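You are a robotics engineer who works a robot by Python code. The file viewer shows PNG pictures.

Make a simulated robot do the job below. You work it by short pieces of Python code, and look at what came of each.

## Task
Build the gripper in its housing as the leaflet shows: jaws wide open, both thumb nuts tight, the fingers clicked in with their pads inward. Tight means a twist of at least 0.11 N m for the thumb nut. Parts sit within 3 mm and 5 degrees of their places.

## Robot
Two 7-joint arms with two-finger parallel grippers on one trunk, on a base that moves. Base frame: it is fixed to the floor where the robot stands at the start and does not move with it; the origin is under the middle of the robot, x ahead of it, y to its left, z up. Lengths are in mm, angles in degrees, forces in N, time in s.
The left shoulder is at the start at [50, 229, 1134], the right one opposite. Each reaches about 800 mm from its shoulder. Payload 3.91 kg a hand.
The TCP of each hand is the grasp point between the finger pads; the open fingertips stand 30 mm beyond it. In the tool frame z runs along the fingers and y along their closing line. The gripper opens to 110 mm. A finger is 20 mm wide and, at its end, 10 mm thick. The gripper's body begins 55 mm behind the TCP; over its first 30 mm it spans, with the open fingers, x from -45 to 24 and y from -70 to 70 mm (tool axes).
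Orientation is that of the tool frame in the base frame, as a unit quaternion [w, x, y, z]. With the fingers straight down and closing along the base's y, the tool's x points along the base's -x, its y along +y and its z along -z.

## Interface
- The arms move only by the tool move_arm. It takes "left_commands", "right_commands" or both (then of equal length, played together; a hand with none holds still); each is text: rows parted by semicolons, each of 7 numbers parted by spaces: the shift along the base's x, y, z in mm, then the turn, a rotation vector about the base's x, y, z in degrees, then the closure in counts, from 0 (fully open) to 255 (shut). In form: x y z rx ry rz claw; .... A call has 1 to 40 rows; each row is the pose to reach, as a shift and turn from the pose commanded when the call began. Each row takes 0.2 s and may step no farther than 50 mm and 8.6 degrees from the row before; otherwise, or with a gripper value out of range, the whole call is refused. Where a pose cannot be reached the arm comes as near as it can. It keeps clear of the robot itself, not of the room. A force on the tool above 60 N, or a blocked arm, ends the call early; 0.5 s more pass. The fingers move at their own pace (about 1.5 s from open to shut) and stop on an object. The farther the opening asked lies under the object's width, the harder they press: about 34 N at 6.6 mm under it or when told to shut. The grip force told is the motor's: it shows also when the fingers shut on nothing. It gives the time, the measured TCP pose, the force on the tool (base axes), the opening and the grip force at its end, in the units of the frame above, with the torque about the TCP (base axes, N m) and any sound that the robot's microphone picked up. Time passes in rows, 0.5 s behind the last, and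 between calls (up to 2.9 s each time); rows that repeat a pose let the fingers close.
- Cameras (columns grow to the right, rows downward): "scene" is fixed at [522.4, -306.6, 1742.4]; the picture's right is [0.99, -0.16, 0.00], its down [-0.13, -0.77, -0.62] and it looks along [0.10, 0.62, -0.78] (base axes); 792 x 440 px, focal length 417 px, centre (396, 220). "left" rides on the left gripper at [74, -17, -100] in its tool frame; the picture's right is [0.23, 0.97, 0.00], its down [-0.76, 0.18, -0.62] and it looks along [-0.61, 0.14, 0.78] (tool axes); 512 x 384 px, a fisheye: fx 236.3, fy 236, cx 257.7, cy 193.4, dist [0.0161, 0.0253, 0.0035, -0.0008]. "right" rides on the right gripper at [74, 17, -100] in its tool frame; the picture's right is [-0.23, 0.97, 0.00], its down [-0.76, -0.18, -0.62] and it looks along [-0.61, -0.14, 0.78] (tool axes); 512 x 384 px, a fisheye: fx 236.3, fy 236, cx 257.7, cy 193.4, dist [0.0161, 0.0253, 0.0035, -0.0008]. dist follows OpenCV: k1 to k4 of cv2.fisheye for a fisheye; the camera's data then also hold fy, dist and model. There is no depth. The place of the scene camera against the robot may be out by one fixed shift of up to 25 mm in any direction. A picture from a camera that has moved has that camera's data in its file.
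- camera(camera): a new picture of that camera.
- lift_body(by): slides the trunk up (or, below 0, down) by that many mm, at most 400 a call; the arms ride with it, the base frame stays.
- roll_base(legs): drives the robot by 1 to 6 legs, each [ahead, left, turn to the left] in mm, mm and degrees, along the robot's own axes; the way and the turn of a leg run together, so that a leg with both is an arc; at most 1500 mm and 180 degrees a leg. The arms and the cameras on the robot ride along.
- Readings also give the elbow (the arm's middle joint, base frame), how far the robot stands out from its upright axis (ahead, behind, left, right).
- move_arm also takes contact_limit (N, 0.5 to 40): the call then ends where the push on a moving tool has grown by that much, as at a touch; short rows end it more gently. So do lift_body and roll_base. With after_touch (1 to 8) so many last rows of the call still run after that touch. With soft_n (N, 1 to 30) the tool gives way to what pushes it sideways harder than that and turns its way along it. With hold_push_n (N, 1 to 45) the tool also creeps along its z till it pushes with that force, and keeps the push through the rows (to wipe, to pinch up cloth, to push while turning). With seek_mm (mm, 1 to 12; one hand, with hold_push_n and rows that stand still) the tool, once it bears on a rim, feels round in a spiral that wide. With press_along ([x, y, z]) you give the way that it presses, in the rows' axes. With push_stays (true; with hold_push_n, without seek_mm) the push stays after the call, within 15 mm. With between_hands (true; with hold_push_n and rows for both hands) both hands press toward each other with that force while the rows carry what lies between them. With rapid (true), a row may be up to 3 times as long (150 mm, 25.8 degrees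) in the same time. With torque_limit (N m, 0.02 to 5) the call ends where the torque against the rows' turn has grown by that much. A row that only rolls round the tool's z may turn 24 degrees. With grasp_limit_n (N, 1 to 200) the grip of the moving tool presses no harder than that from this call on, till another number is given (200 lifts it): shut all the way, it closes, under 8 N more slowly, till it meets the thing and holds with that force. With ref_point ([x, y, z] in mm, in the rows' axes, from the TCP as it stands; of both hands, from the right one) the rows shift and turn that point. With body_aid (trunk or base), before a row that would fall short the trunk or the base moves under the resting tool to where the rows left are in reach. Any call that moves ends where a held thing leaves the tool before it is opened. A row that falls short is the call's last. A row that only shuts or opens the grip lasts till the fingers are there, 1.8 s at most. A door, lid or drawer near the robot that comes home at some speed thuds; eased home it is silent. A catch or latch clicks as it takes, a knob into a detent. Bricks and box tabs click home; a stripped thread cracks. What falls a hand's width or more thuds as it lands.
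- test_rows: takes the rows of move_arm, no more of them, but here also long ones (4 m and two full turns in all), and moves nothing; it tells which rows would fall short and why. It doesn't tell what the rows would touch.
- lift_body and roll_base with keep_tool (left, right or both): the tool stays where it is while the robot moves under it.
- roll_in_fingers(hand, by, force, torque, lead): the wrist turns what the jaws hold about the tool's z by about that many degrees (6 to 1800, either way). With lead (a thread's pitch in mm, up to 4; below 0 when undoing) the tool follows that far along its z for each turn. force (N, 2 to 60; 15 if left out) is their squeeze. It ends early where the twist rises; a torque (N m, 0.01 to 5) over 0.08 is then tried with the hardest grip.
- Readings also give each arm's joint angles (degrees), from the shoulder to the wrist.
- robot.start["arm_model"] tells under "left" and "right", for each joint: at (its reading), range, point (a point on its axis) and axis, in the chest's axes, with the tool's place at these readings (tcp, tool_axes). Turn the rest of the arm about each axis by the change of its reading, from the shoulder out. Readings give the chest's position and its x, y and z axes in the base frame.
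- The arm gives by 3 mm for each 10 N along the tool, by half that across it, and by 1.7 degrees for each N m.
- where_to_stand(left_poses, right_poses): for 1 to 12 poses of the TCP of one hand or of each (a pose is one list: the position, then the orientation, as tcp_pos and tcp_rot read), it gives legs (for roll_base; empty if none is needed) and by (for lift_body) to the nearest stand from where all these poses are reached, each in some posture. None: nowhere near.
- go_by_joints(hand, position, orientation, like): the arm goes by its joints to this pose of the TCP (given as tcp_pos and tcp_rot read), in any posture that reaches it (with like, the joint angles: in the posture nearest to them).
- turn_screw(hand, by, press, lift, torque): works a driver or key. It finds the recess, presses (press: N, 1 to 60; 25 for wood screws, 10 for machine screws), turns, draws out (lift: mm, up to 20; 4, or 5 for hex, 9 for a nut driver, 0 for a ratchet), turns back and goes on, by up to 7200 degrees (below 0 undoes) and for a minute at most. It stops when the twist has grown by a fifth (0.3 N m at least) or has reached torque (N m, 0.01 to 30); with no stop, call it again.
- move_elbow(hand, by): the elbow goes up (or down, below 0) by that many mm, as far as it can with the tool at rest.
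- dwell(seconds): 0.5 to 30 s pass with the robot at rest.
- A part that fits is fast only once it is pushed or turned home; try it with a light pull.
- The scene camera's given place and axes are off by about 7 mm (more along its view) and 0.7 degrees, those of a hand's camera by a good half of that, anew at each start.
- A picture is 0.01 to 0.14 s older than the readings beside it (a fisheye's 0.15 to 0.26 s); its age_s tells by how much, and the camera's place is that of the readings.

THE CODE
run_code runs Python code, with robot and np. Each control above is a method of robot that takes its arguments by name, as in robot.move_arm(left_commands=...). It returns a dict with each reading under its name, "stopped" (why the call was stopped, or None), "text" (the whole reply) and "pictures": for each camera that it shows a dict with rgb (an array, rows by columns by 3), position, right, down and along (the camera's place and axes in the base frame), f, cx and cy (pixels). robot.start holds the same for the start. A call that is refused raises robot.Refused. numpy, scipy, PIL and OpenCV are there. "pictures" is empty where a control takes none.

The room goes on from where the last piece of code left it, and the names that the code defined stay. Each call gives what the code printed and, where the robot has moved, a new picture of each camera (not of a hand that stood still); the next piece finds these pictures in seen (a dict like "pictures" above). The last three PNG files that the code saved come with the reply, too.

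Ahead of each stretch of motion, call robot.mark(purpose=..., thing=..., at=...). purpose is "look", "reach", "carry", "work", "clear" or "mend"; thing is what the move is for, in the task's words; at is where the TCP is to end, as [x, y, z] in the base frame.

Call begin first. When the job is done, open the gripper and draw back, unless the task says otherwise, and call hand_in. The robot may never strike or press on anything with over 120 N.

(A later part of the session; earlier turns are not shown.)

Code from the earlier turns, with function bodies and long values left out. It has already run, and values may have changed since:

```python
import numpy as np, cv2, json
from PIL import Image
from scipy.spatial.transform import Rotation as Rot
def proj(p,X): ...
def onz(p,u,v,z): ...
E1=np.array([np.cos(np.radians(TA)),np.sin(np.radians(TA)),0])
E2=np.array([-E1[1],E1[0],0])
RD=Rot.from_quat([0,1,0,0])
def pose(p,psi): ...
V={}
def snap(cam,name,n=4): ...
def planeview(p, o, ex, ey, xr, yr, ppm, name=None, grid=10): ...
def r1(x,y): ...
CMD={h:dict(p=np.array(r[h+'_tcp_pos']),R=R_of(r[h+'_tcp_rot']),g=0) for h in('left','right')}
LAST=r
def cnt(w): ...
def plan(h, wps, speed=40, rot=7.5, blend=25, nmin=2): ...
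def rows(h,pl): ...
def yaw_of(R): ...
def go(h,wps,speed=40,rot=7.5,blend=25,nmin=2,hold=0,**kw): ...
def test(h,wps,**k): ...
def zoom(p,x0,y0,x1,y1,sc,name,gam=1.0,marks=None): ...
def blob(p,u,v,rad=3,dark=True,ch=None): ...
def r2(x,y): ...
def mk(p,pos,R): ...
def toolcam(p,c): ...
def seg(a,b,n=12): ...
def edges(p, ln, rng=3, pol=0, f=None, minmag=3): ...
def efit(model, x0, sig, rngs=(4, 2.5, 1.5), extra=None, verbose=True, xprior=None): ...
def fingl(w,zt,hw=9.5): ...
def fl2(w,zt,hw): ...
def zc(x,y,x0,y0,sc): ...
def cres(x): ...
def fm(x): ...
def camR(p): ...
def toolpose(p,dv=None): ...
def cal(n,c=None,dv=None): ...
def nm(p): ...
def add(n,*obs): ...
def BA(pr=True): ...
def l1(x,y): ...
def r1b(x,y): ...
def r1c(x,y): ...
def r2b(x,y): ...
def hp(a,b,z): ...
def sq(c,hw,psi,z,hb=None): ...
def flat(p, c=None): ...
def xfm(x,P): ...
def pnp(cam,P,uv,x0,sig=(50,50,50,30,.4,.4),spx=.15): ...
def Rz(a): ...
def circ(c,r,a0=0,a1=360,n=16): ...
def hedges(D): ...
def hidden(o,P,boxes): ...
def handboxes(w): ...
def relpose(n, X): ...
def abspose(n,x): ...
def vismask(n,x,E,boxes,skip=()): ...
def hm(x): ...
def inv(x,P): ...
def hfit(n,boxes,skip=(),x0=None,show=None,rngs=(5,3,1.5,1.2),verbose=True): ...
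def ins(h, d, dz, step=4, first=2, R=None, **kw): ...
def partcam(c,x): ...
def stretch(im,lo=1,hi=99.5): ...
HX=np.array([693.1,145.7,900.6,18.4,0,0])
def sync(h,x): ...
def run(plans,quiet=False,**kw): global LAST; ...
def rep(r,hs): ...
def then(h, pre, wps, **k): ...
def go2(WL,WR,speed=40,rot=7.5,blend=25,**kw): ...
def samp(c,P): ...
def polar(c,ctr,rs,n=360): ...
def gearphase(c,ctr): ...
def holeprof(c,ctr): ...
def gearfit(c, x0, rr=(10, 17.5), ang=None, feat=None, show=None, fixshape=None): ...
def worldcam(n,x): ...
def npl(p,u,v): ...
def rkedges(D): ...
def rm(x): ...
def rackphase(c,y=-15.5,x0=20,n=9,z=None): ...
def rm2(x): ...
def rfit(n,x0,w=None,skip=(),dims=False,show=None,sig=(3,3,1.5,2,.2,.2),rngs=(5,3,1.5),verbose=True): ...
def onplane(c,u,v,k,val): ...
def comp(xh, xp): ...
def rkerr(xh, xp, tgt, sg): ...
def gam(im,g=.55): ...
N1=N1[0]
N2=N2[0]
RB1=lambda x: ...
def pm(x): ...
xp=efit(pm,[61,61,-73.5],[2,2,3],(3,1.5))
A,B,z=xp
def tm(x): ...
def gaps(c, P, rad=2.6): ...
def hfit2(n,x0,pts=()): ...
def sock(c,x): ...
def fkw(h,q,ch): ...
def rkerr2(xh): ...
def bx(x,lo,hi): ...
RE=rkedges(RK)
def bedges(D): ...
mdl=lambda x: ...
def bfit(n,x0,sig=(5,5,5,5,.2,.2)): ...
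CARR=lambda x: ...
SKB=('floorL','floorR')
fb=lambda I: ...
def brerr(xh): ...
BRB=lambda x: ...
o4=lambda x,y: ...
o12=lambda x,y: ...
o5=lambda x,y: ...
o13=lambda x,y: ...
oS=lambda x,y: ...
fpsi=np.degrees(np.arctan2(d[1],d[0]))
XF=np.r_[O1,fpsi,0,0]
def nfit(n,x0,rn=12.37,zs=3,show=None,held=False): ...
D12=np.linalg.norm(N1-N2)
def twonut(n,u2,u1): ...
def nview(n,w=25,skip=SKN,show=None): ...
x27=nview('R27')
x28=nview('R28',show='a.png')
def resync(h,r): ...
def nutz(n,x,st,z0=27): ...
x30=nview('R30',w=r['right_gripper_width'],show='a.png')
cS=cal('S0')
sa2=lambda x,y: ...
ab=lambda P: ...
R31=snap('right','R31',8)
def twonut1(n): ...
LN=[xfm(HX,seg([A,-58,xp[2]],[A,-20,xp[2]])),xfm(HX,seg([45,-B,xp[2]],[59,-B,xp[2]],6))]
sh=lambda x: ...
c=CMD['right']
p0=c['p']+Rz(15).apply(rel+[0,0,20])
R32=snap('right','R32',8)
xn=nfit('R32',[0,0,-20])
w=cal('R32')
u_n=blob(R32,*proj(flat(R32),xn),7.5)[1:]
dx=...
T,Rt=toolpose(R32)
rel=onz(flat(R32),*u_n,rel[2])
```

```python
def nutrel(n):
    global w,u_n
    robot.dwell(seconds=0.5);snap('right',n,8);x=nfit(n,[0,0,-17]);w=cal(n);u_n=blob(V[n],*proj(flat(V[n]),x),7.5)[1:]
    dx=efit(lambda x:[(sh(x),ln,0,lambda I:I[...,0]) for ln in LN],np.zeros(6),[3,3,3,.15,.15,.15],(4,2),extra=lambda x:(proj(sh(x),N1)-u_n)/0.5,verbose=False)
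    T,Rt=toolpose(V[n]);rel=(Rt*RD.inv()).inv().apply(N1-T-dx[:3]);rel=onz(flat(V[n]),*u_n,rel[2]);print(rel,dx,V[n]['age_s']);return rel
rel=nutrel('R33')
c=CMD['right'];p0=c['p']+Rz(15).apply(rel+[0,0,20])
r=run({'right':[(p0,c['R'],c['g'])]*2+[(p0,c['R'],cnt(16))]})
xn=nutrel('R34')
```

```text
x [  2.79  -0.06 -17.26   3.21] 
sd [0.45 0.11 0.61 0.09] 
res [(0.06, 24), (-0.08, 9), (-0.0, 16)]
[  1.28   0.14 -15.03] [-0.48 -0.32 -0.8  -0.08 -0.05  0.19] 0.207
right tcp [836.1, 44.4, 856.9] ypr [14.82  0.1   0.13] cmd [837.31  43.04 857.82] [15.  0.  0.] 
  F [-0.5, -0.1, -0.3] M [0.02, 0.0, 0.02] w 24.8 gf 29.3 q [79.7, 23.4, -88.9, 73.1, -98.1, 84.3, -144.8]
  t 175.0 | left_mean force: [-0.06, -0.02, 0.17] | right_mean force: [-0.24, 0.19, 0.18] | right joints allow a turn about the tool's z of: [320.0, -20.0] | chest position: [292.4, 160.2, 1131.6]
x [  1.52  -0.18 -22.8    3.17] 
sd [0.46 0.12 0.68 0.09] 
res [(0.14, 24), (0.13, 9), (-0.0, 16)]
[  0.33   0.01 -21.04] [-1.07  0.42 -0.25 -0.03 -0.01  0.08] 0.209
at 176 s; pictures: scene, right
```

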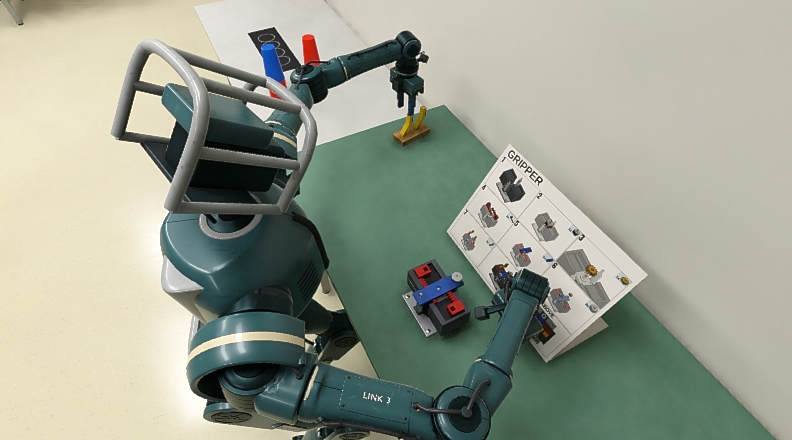

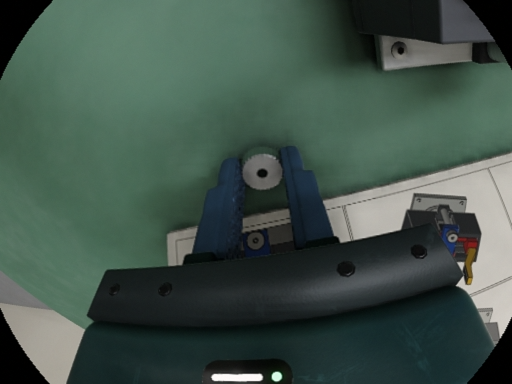

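```python
NP=xn-[0,0,14.5];ST=np.array([-48.05,0,0]);c=CMD['right'];tR=xfm(HX,[-48.3,0,63])
robot.mark(purpose="carry",thing="second thumb nut",at=xfm(HX,[-48,0,50]).round(1).tolist())
r=go('right',[(c['p']+[-3,0,50],None,None),(c['p']+[-35,10,130],None,None),(tR+[8,-4,28],None,None),(tR+[0,0,15],None,None),(tR,None,None)],speed=35,blend=20)
robot.dwell(seconds=0.5)
SKN2=SKB+('studN','inNL','inFR','postN','postF','inFL','gapFL','gapFR')
x35=nview('R35',skip=SKN2,show='a.png');e=inv(x35,NP)-ST;print(e,x35);xn2=nfit('R35',xn,held=True,zs=.01)
```

```text
right tcp [646.3, 132.9, 961.6] ypr [14.93  0.11  0.01] cmd [647.27 130.45 963.6 ] [15.  0.  0.] 
  F [0.8, 0.2, 0.2] M [-0.01, -0.03, 0.04] w 24.8 gf 29.4 q [88.9, 22.6, -84.9, 114.3, -88.9, 94.6, -103.1]
  t 178.3 | right joints allow a turn about the tool's z of: [270.0, -60.0] | chest position: [292.5, 160.2, 1131.6]
housing abs [693.61 145.9  900.45  18.43   0.26   0.01]  TCP in housing [-49.18  -0.38  62.76]
[-0.7  -0.31 27.22] [ 48.89   3.19 -62.9    3.45   0.17  -0.13]
x [  0.25  -0.01 -21.04   3.12] 
sd [0.07 0.09 0.01 0.08] 
res [(0.01, 24), (0.04, 14), (-0.01, 16)]
at 179 s; pictures: scene, right, a.png
```

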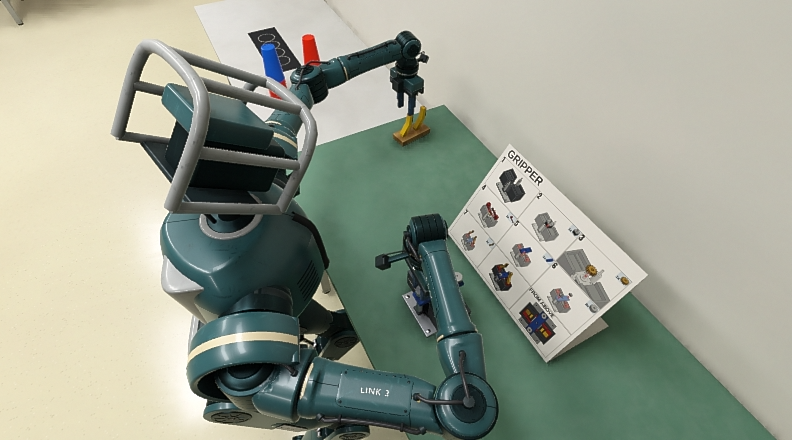

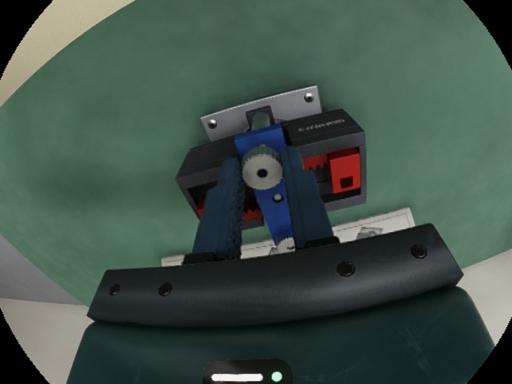

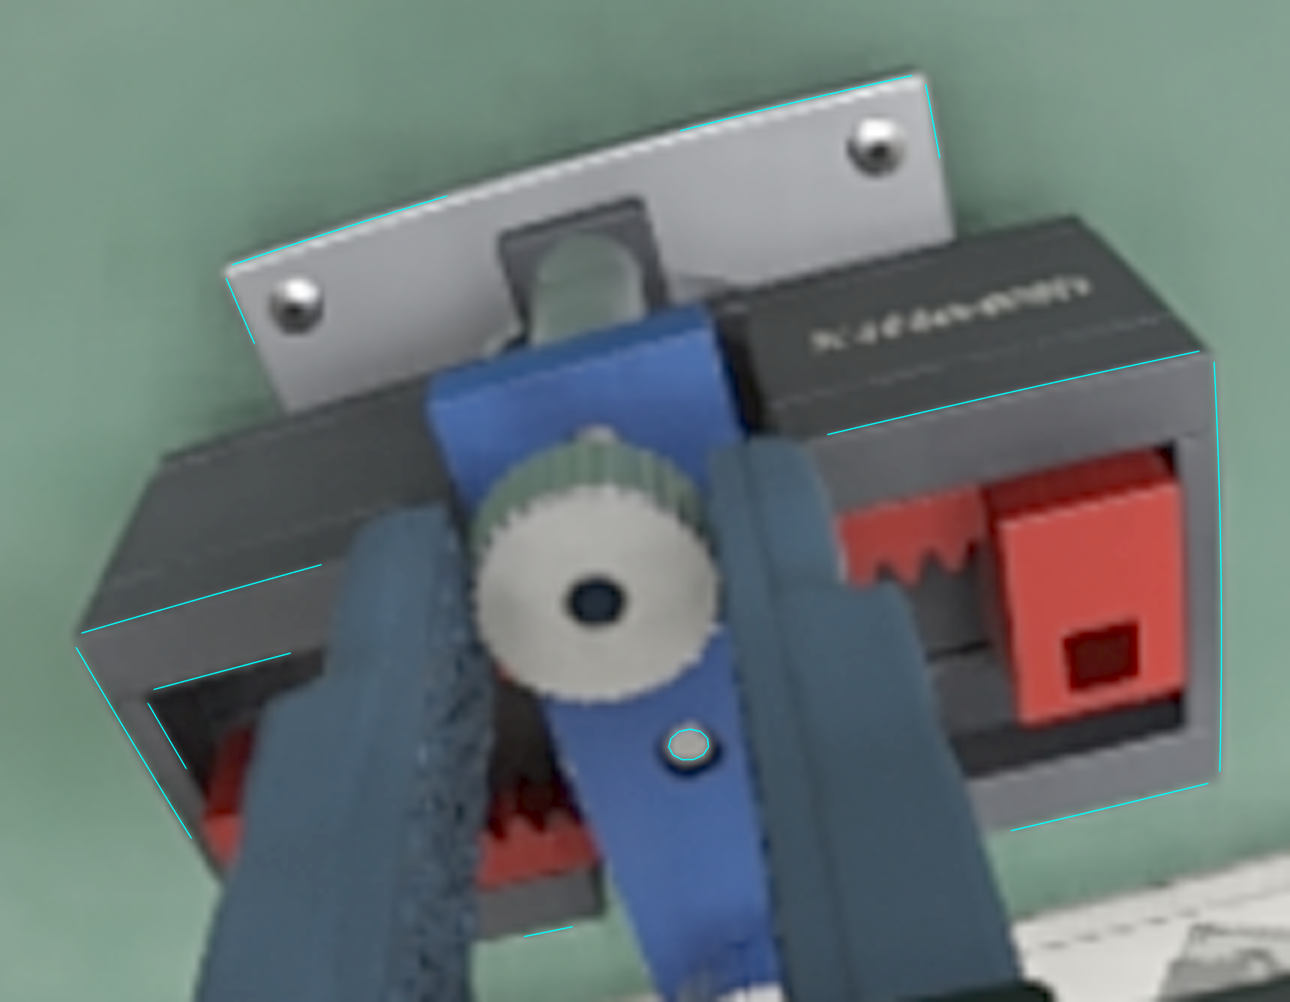

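```python
sync('right',x35)
r=ins('right',Rz(18.4).apply([-e[0],-e[1],-2]),-16,step=2,first=2,contact_limit=3)
x36=nview('R36',skip=SKN2,show='a.png');e=inv(x36,NP)-ST;print(e,x36);xn2=nfit('R36',xn,held=True,zs=.01)
```

```text
right tcp [648.0, 131.2, 956.8] ypr [14.82  0.11  0.01] cmd [647.12 130.32 956.76] [15.  0.  0.] 
  F [-1.0, -1.0, -0.3] M [0.01, 0.0, 0.01] w 24.8 gf 29.1 q [88.4, 22.5, -85.4, 114.0, -89.6, 94.2, -103.2]
  t 180.4 | right joints allow a turn about the tool's z of: [270.0, -60.0] | chest position: [292.4, 160.2, 1131.5] | stopped in row 6 (right hand): the force on the tool changed by as much as was asked; the commanded pose now lies on the row's line, as far along as the tool got
housing abs [694.01 145.42 900.63  18.34   0.15   0.04]  TCP in housing [-47.96   0.05  57.46]
[ 0.45  0.13 21.92] [ 47.83   2.66 -57.5    3.41   0.05  -0.14]
x [  0.29  -0.03 -21.04   3.12] 
sd [0.07 0.09 0.01 0.08] 
res [(0.03, 24), (0.27, 15), (-0.01, 16)]
at 180 s; pictures: scene, right, a.png
```

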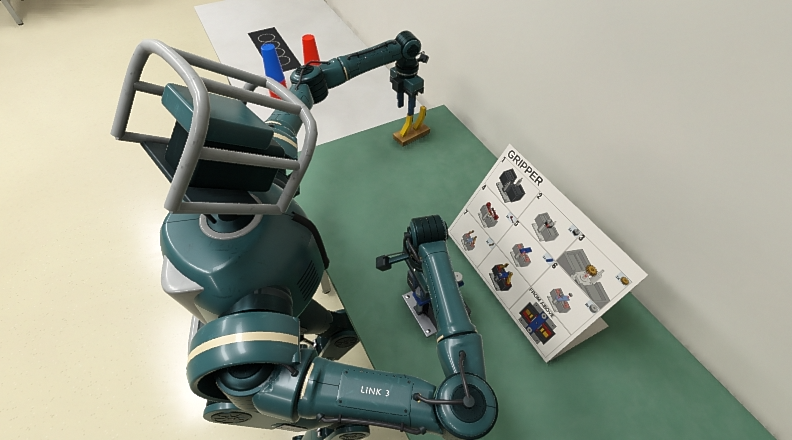

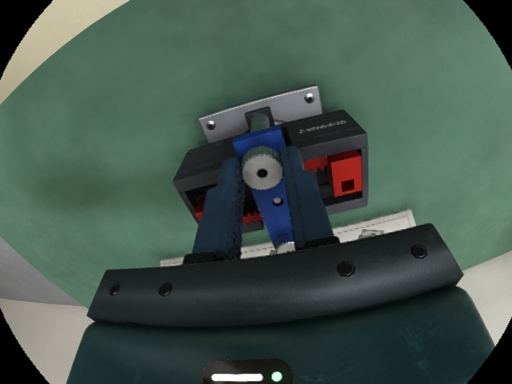

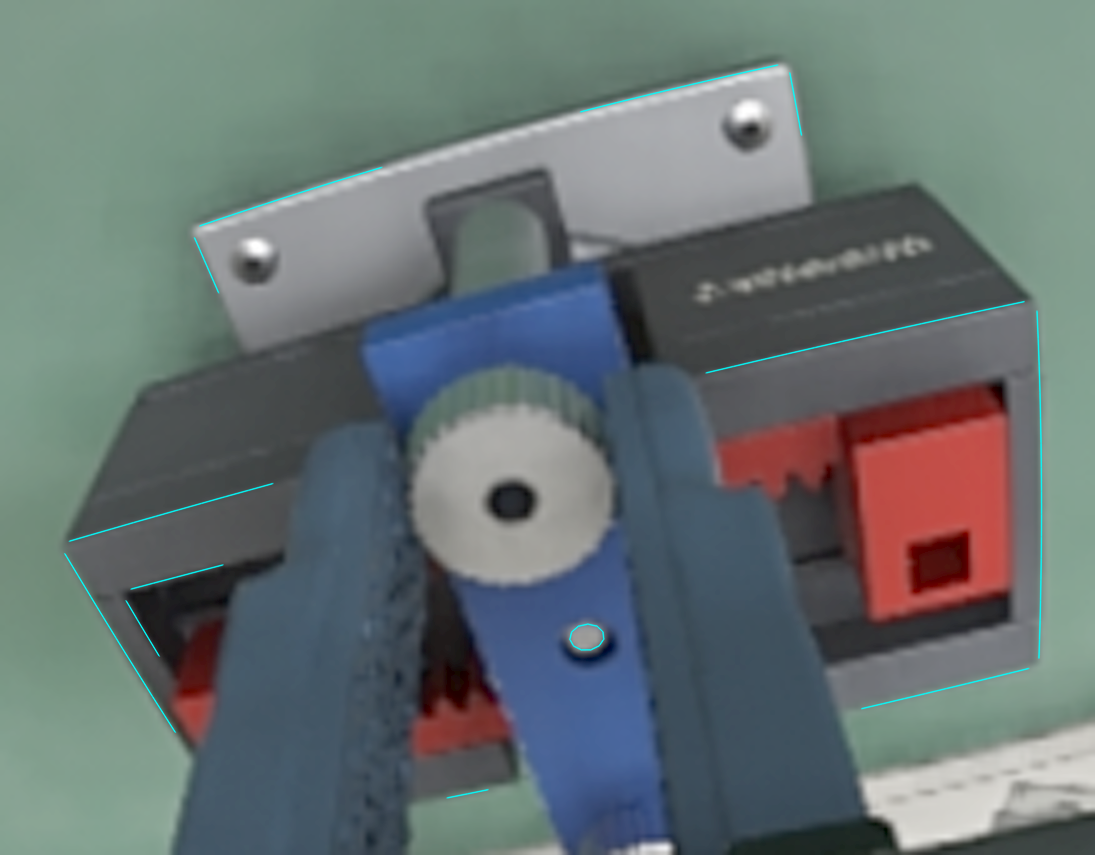

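```python
sync('right',x36)
r=ins('right',Rz(18.4).apply([-0.65,-0.1,0.3]),-11,step=1.5,first=2,contact_limit=3.5)
x37=nview('R37',skip=SKN2,show='a.png');e=inv(x37,NP)-ST;print(e,x37);xn2=nfit('R37',xn,held=True,zs=.01)
```

```text
right tcp [647.3, 132.2, 948.7] ypr [14.82  0.1   0.13] cmd [646.99 130.31 948.73] [15.  0.  0.] 
  F [0.1, 0.1, -0.4] M [-0.01, 0.0, -0.02] w 24.8 gf 29.2 q [87.6, 22.6, -86.1, 114.3, -90.7, 93.5, -103.1]
  t 182.9 | right joints allow a turn about the tool's z of: [270.0, -60.0] | chest position: [292.4, 160.2, 1131.5] | stopped in row 10 (right hand): the force on the tool changed by as much as was asked; the commanded pose now lies on the row's line, as far along as the tool got
housing abs [692.87 145.87 900.82  18.3    0.15   0.06]  TCP in housing [-48.6   -0.11  49.63]
[-0.15 -0.03 14.09] [ 48.42   2.86 -49.71   3.39   0.1   -0.13]
x [  0.36  -0.01 -21.04   3.16] 
sd [0.07 0.09 0.01 0.09] 
res [(0.1, 24), (0.36, 16), (-0.0, 16)]
at 183 s; pictures: scene, right, a.png
```

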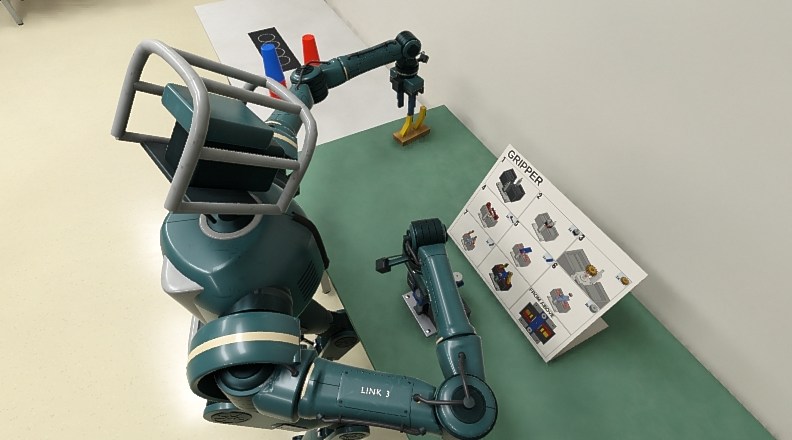

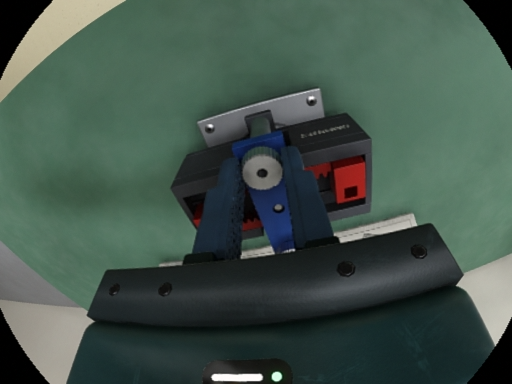

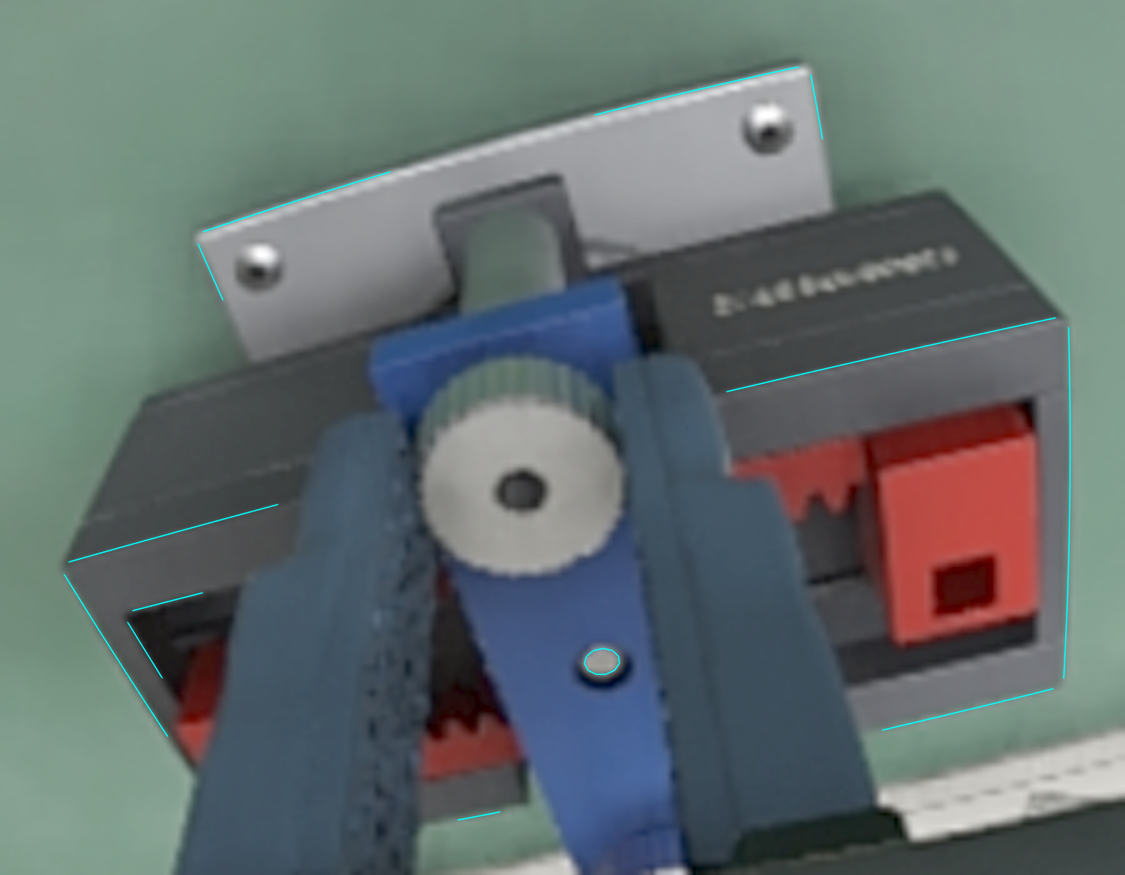

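```python
robot.mark(purpose="work",thing="second thumb nut",at=xfm(HX,[-48,0,45]).round(1).tolist())
r=robot.roll_in_fingers(hand='right',by=1800,force=15,torque=0.18,lead=1.0)
resync('right',r);rep(r,['right']);print(r['stopped'])
x38=nview('R38',w=r['right_gripper_width'],skip=SKN2+('plNL','plLN','plNR','plRN'),show='a.png');print(nutz('R38',x38,ST,23.5))
```

```text
right tcp [647.1, 131.7, 943.0] ypr [-134.61    0.04   -0.11] cmd [647.1 131.7 943. ] [-134.61    0.04   -0.11] 
  F [-0.6, -0.3, -0.3] M [0.01, -0.02, 0.01] w 39.5 gf 0.0 q [81.1, 22.0, -80.3, 114.3, -95.0, 99.0, 45.9]
  t 242.9 | left_mean force: [0.2, -0.04, 0.05] | right_mean force: [0.0, 0.12, -0.15] | chest position: [292.0, 158.5, 1129.0] | fingers rolled: 1470.0 | strokes: 10 | stopped: the twist at the wrist rose to the torque asked for
the twist at the wrist rose to the torque asked for
housing abs [693.56 145.82 901.47  18.22  -0.07  -0.05]  TCP in housing [-48.33  -0.52  44.4 ]
x [-48.05  -0.03  23.62] 
sd [0.1  0.08 0.18] 
res [(0.0, 24)]
23.624253103599525
at 243 s; pictures: scene, right, a.png, b.png
```

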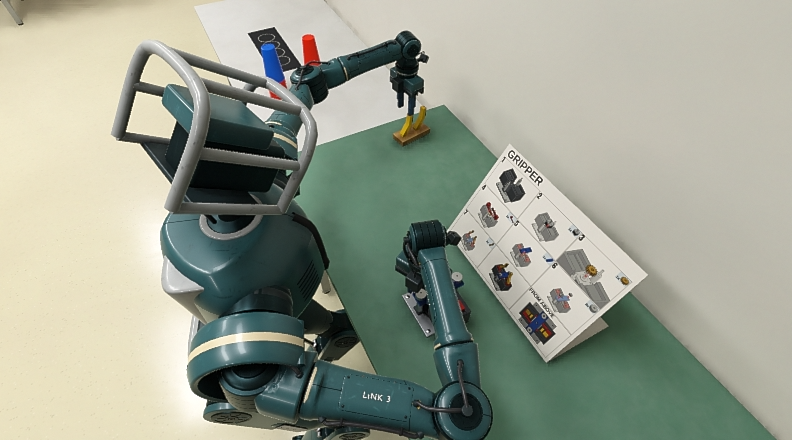

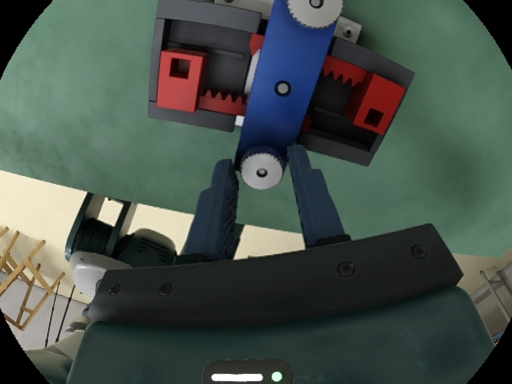

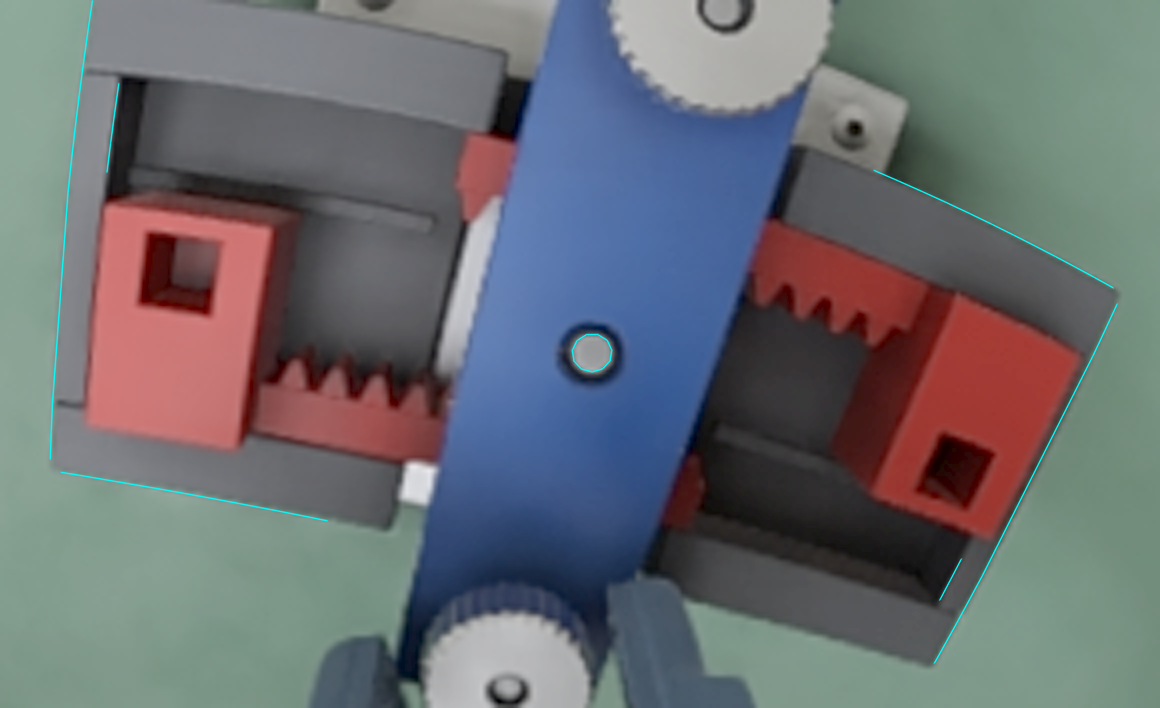

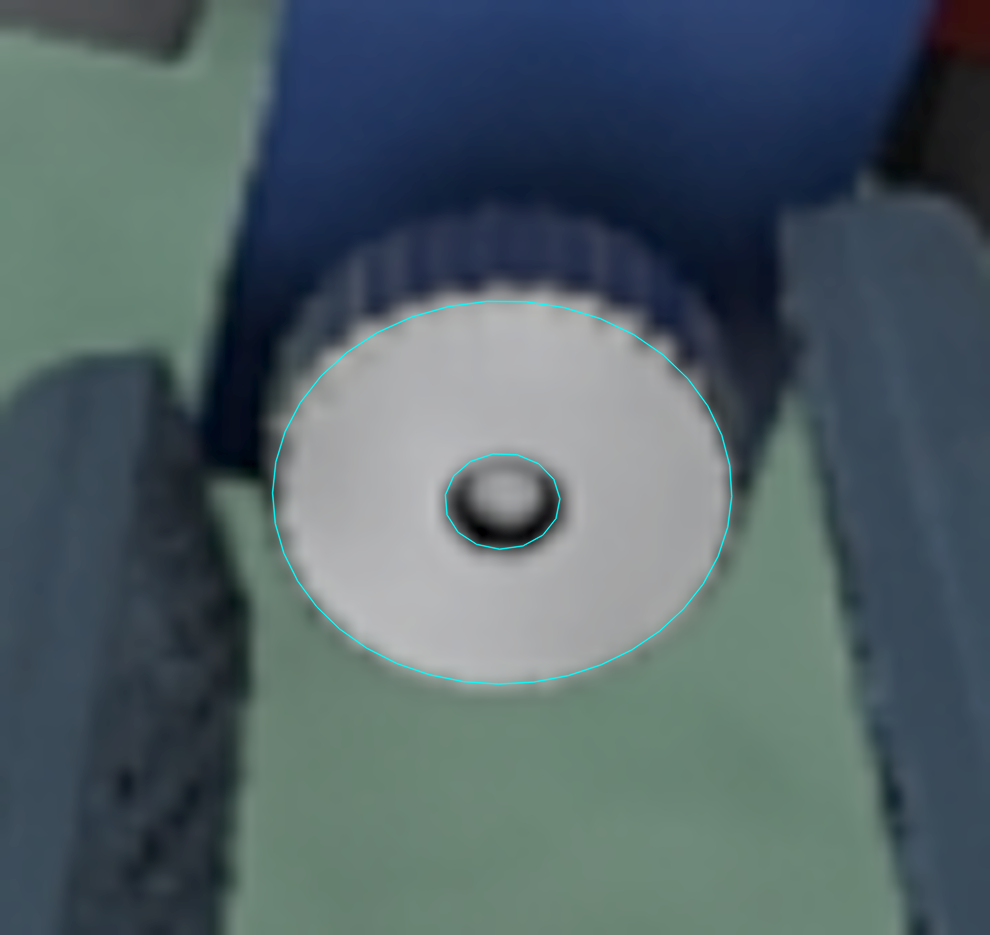

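```python
SOCK={}
for nme,X in(('L',[-.4,58,9.9,-90,0,0]),('R',[.4,-58.9,9.9,90,0,0])):
    hs=[partcam(flat(V[n]),x) for n,x in(('R38',x38),('R28',x28),('R27',x27))]
    SOCK[nme]=efit(lambda x:[(hc,xfm(x,RE[k])) for hc in hs for k in('s1','s2','s3','s4','cb')],X,[1,2,1,.3,.1,.1],(3,1.5))
L28=snap('left','L28',12)
FD=dict(hw=9.,bx=9.,bz=8.,kb=15.,kf=28.5,kz=41.5,tb=18.5,tf=29.,H=78.,pf=31.3,pw=8.,p0=45.,p1=76.5)
def fedges(D):
    hw,bx,bz,kb,kf,kz,tb,tf,H,pf,pw,p0,p1=[D[k] for k in FD];E={}
    def sg(a,b,n=8,m=1.5): a=np.array(a,float);b=np.array(b,float);d=(b-a)/np.linalg.norm(b-a);return seg(a+m*d,b-m*d,n)
    for y,nn in((hw,'L'),(-hw,'R')):
        E['bl'+nn]=sg([-bx,y,bz],[kb,y,kz],12);E['bu'+nn]=sg([kb,y,kz],[tb,y,H],12);E['fl'+nn]=sg([bx,y,bz],[kf,y,kz],12);E['fu'+nn]=sg([kf,y,kz],[tf,y,H],12)
        E['t'+nn]=sg([tb,y,H],[tf,y,H],5);E['b0'+nn]=sg([-bx,y,0],[bx,y,0],6);E['bv'+nn]=sg([-bx,y,0],[-bx,y,bz],4)
        E['p'+nn]=sg([pf,np.sign(y)*pw,p0],[pf,np.sign(y)*pw,p1],8)
    for k,(x,z,w) in dict(tb=(tb,H,hw),tf=(tf,H,hw),kb=(kb,kz,hw),kf=(kf,kz,hw),bb=(-bx,bz,hw),b0=(-bx,0,hw),f0=(bx,0,hw),pt=(pf,p1,pw),pb=(pf,p0,pw)).items(): E[k]=sg([x,-w,z],[x,w,z])
    return E
XF1=np.r_[xfm(XF,[9,-1,-2.5]),fpsi,0,0];XF2=np.r_[xfm(XF,[65,-1,-2.5]),fpsi,0,0]
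FE=fedges(FD);HOLD=[seg(a,b) for a,b in zip([[-24,-27,0],[96,-27,0],[96,27,0],[-24,27,0]],[[96,-27,0],[96,27,0],[-24,27,0],[-24,-27,0]])]
OVF=[xfm(X,l) for X in(XF1,XF2) for l in FE.values()]+[xfm(XF1,l) for l in HOLD]
Image.fromarray(np.hstack([zoom(cal('L28'),222,5,322,150,8,None,.8),zoom(cal('L28'),222,5,322,150,8,None,.8,OVF)])).save('a.png')
Image.fromarray(np.hstack([zoom(cal('L4'),395,130,485,245,8,None,.8,OVF),zoom(cal('L12'),10,150,125,265,8,None,.8,OVF)])).save('b.png')
```

```text
x [ -0.47  57.9   10.5  -89.93  -0.01   0.01] 
sd [0.07 0.11 0.33 0.22 0.1  0.1 ] 
res [(-0.19, 4), (0.45, 4), (0.06, 4), (-0.34, 4), (-0.6, 12), (0.06, 4), (0.81, 4), (0.24, 4), (-0.11, 4), (-0.09, 12), (0.06, 4), (0.61, 4), (0.19, 4), (-0.16, 4), (0.06, 12)]
x [  0.54 -59.66   9.01  89.9    0.01  -0.01] 
sd [0.08 0.24 0.36 0.25 0.1  0.1 ] 
res [(-0.38, 4), (-0.12, 4), (-0.07, 4), (-0.29, 4), (-0.22, 10), (0.07, 4), (0.23, 4), (0.05, 4), (-0.06, 4), (0.28, 12), (-0.14, 4), (-0.03, 4), (0.1, 4), (0.19, 4), (0.12, 12)]
at 243 s; pictures: a.png, b.png
```

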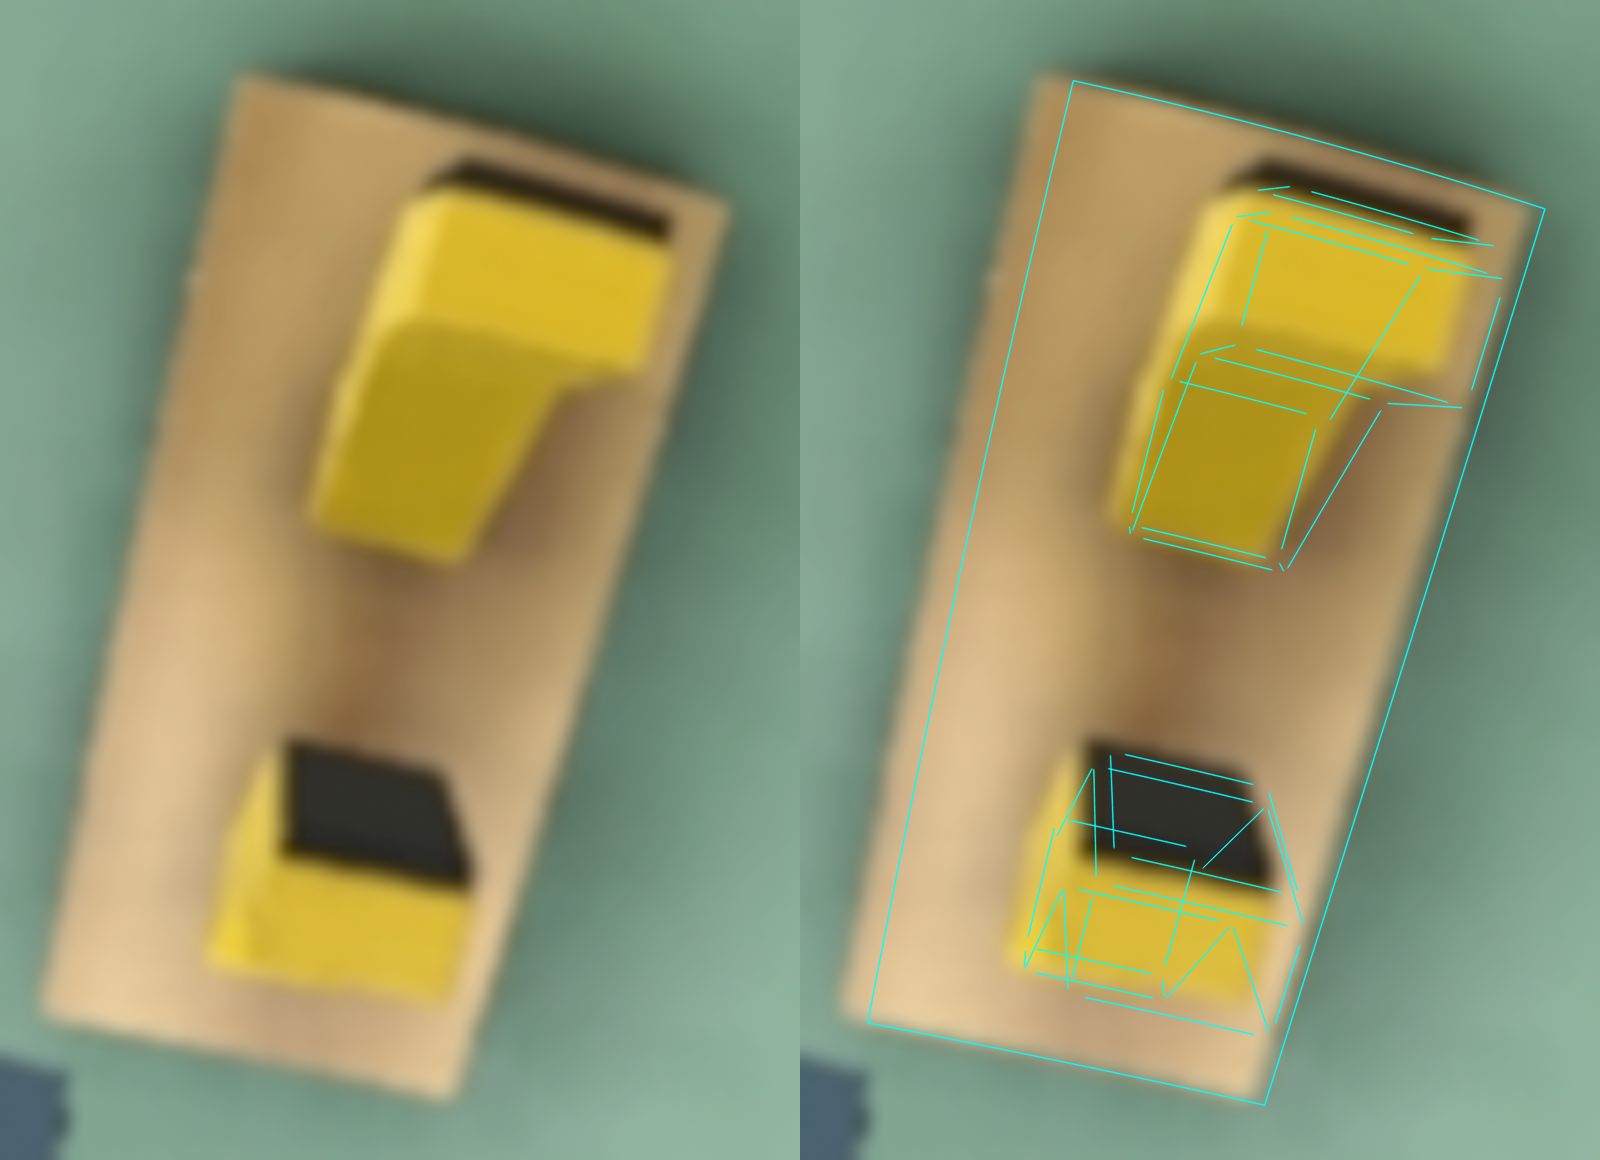

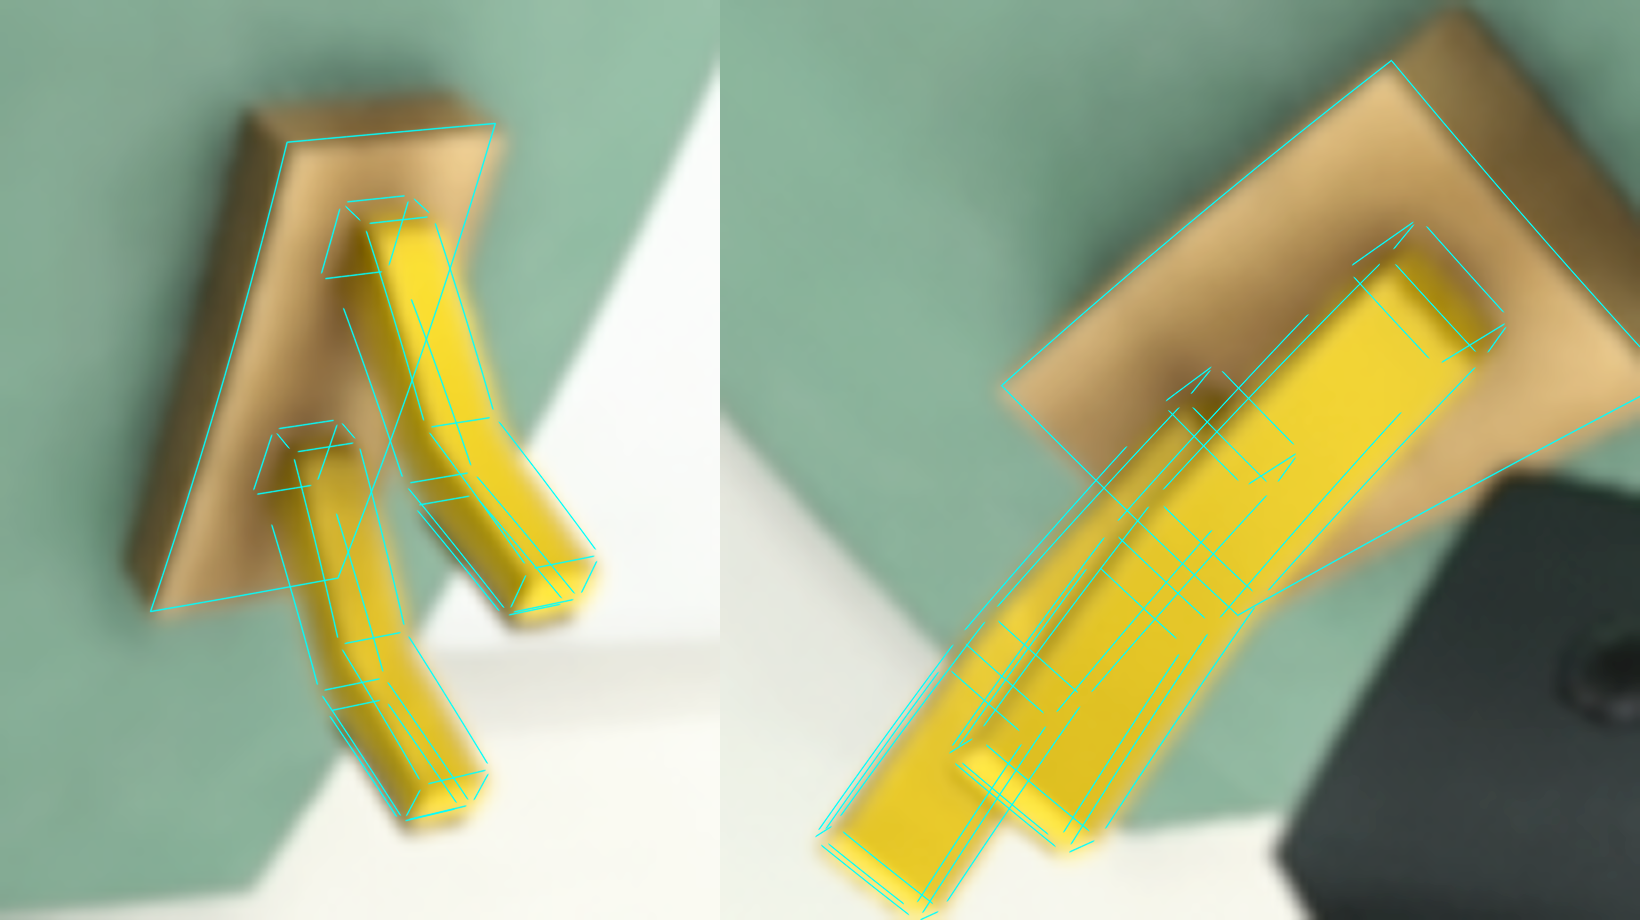

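```python
VIS={'L28':(['tb','tf','tR','pb','pL','pR'],['tb','tf','tR','pt','blR','bb'],'abcd'),
     'L4':(['blL','buL','blR','buR','flR','pR','tb','bb','tL'],['blL','buL','blR','buR','flR','pR','tb','bb','tL'],'ad'),
     'L12':(['b0','bb','blL','buL','blR','buR','tb','tf'],['buR','tb','tf'],'ad'),
     'L5':(['bb','blL','buL','blR','buR','tb','tf'],['buR','buL','tb','tf'],'ad'),
     'L3':([],['buL','blL','blR','buR','flR','pR','tR','b0R','bvL'],''),
     'L26':(['buL','blL','blR','buR','flR','pR','tR'],['buL','blL','blR','buR','flR','pR','tR'],'a')}
CW={n:cal(n) for n in VIS};vn=list(VIS)
def holder(x0,x1,w): return dict(a=seg([x0+3,-w,0],[x1-3,-w,0]),b=seg([x1,-w+3,0],[x1,w-3,0]),c=seg([x0+3,w,0],[x1-3,w,0]),d=seg([x0,-w+3,0],[x0,w-3,0]))
def fmod(x,only=None,holderonly=False):
    D=dict(zip(FD,x[:13]));E=fedges(D);Hh=holder(*x[13:16]);X1=np.r_[XF1[:3],x[16],0,0];o=[]
    for i,n in enumerate(vn):
        if only and n!=only: continue
        s_=x[18+3*i:21+3*i];a,b,h=VIS[n]
        if not holderonly: o+=[(CW[n],xfm(X1,E[k])+s_) for k in a]+[(CW[n],xfm(X1,E[k]+[x[17],0,0])+s_) for k in b]
        o+=[(CW[n],xfm(X1,Hh[k])+s_) for k in h]
    return o
x0=np.r_[list(FD.values()),-24,96,27.5,fpsi,56,np.zeros(18)];x0[18:21]=Rz(28).apply([1.5,2.5,0]);x0[21:24]=Rz(28).apply([2.5,1,0])
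sig=np.r_[[1.5]*13,2,2,2,1,1,[3]*18]
sig1=sig.copy();sig1[:13]=.01
xF=efit(fmod,x0,sig1,(3,2),verbose=False);xF=efit(fmod,xF,sig,(2,1.5),xprior=x0)
print(dict(zip(FD,xF[:13].round(2))))
Image.fromarray(np.hstack([zoom(CW['L28'],222,5,322,150,7,None,.8,[e[1] for e in fmod(xF,'L28')])[:1008],zoom(CW['L4'],395,130,485,242,9,None,.8,[e[1] for e in fmod(xF,'L4')])])).save('a.png')
```

```text
x [  8.77   8.3    8.66  15.86  28.43  42.46  20.49  30.61  77.33  32.21   8.31  44.75  77.37 -23.73  95.99  27.97  27.7   55.87  -1.25   2.5    0.11
   0.18   1.09   1.56  -0.18   1.13   0.65  -0.28  -2.53  -0.    -0.89   1.17  -1.2   -1.22  -0.1   -2.48] 
sd [0.06 0.22 0.22 0.32 0.58 0.53 0.24 0.26 0.29 0.29 0.12 0.83 1.49 0.26 0.44 0.13 0.09 0.23 0.3  0.27 0.81 0.29 1.16 0.94 0.6  0.5  0.59 0.7  1.05
 1.14 0.34 1.71 0.5  0.48 2.36 0.67] 
res [(0.28, 8), (-0.2, 8), (-0.53, 5), (0.0, 8), (-0.16, 8), (0.08, 8), (0.12, 8), (0.09, 8), (-0.03, 5), (-1.29, 8), (0.07, 12), (0.24, 8), (0.0, 12), (0.01, 12), (-0.03, 12), (-0.01, 12), (0.29, 12), (-0.29, 12), (-0.02, 12), (0.01, 12), (0.09, 12), (0.06, 8), (-0.18, 7), (-0.0, 8), (-0.23, 5), (0.09, 12), (-0.21, 12), (-0.02, 12), (-0.01, 12), (0.09, 12), (0.15, 8), (-0.34, 8), (-0.01, 8), (-0.32, 5), (-0.05, 12), (0.09, 12), (-0.51, 6), (0.09, 8), (-0.13, 12), (0.08, 12), (-0.09, 12), (0.47, 9), (0.37, 8), (-0.03, 8), (-1.13, 12), (-0.09, 8), (-0.18, 8), (-0.0, 12), (-0.02, 12), (-0.11, 8), (0.28, 12), (0.12, 12), (-0.1, 12), (-0.01, 12), (0.09, 8), (0.09, 8), (-0.19, 12), (-0.01, 12), (0.1, 8), (-0.65, 5), (-0.01, 12), (0.02, 12), (-0.07, 12), (-0.14, 12), (-0.01, 12), (0.12, 12), (-0.26, 12), (0.26, 8), (0.09, 5), (0.21, 6), (0.08, 4), (-0.14, 12), (-0.2, 12), (-0.0, 12), (-0.0, 12), (0.19, 12), (0.25, 8), (0.3, 5), (-0.11, 12), (-0.11, 12), (-0.01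, 12), (0.03, 12), (0.18, 12), (0.28, 8), (0.2, 5), (-0.3, 12)]
{'hw': np.float64(8.77), 'bx': np.float64(8.3), 'bz': np.float64(8.66), 'kb': np.float64(15.86), 'kf': np.float64(28.43), 'kz': np.float64(42.46), 'tb': np.float64(20.49), 'tf': np.float64(30.61), 'H': np.float64(77.33), 'pf': np.float64(32.21), 'pw': np.float64(8.31), 'p0': np.float64(44.75), 'p1': np.float64(77.37)}
at 243 s; pictures: a.png
```

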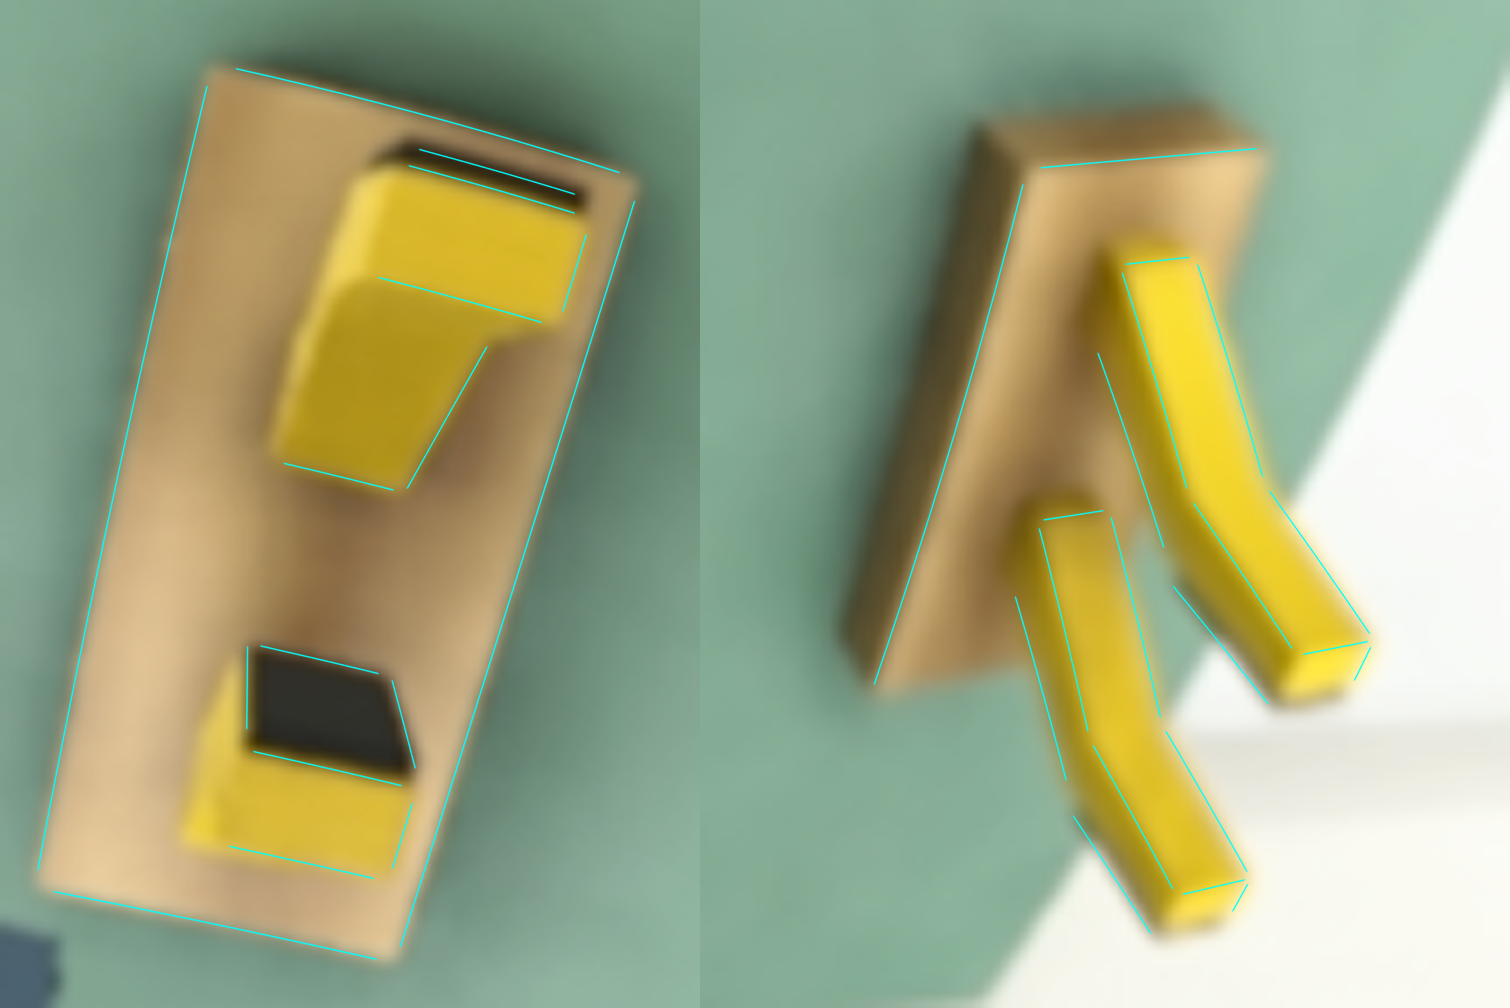

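```python
FD.update(zip(FD,xF[:13]));FE=fedges(FD);HH=holder(*xF[13:16])
xf1=relpose('L28',np.r_[XF1[:3]+xF[18:21],xF[16],0,0]);print(xf1,LAST['left_tcp_pos'],CMD['left']['p'])
GF=[8.5,0,38.5];rel=xfm(xf1,GF);print(rel)
sync('right',x38);cR=CMD['right'];cL=CMD['left']
tL=cL['p']+Rz(-152).apply(rel);parkR=xfm(HX,[-60,-215,60])
robot.mark(purpose="reach",thing="first finger",at=tL.round(1).tolist())
WL=[(np.r_[tL[:2],950],-152.2,None),(tL,-152.2,36)];WR=[(cR['p']+[0,0,45],None,None),(xfm(HX,[-55,-130,90]),-20,None),(parkR,40,None)]
test('right',WR)
pR=plan('right',WR,35,8.3,20);pL=plan('left',WL,12,8,8);pL+=[pL[-1]]*(len(pR)-len(pL))
r=run({'left':pL,'right':pR})
L29=snap('left','L29',10);R39=snap('right','R39',10)
x0_=np.r_[xf1[:3]-rel,180,0,0];c=flat(L29)
mdl=lambda x:[(c,xfm(x,FE[k])) for k in('pb','pL','pR')]+[(c,xfm(x,FE[k]+[55.9,0,0])) for k in('tb','tf','tR','blR','bb')]+[(c,xfm(x,HH[k][4:])) for k in 'c']
zoom(c,170,0,400,260,5,'a.png',.8,[e[1] for e in mdl(x0_)])
```

```text
[   6.98   -0.8  -125.96  179.58   -0.06   -0.08] [730.3, 781.6, 966.6] [730.5 779.5 968. ]
[ -1.47  -0.79 -87.45]
every row is in reach
left tcp [731.7, 783.3, 880.0] ypr [-151.98   -0.08   -0.14] cmd [731.43 780.89 880.55] [-152.2    0.     0. ] 
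  F [0.1, -0.8, -0.3] M [0.01, -0.01, -0.04] w 35.9 gf 0.1 q [72.3, 71.7, -76.2, 55.7, 87.0, -84.5, -168.8]
right tcp [703.9, -76.0, 959.8] ypr [39.62 -0.29  0.14] cmd [704.03 -77.25 960.6 ] [40.  0.  0.] 
  F [0.3, -0.3, -0.2] M [0.04, -0.02, -0.01] w 39.5 gf 0.1 q [80.4, 56.6, -74.8, 115.0, -91.8, 98.4, -162.1]
  t 248.2 | left joints allow a turn about the tool's z of: [0.0, -340.0] | right joints allow a turn about the tool's z of: [330.0, -10.0] | chest position: [292.7, 158.9, 1131.8]
at 248 s; pictures: scene, right, left, a.png
```

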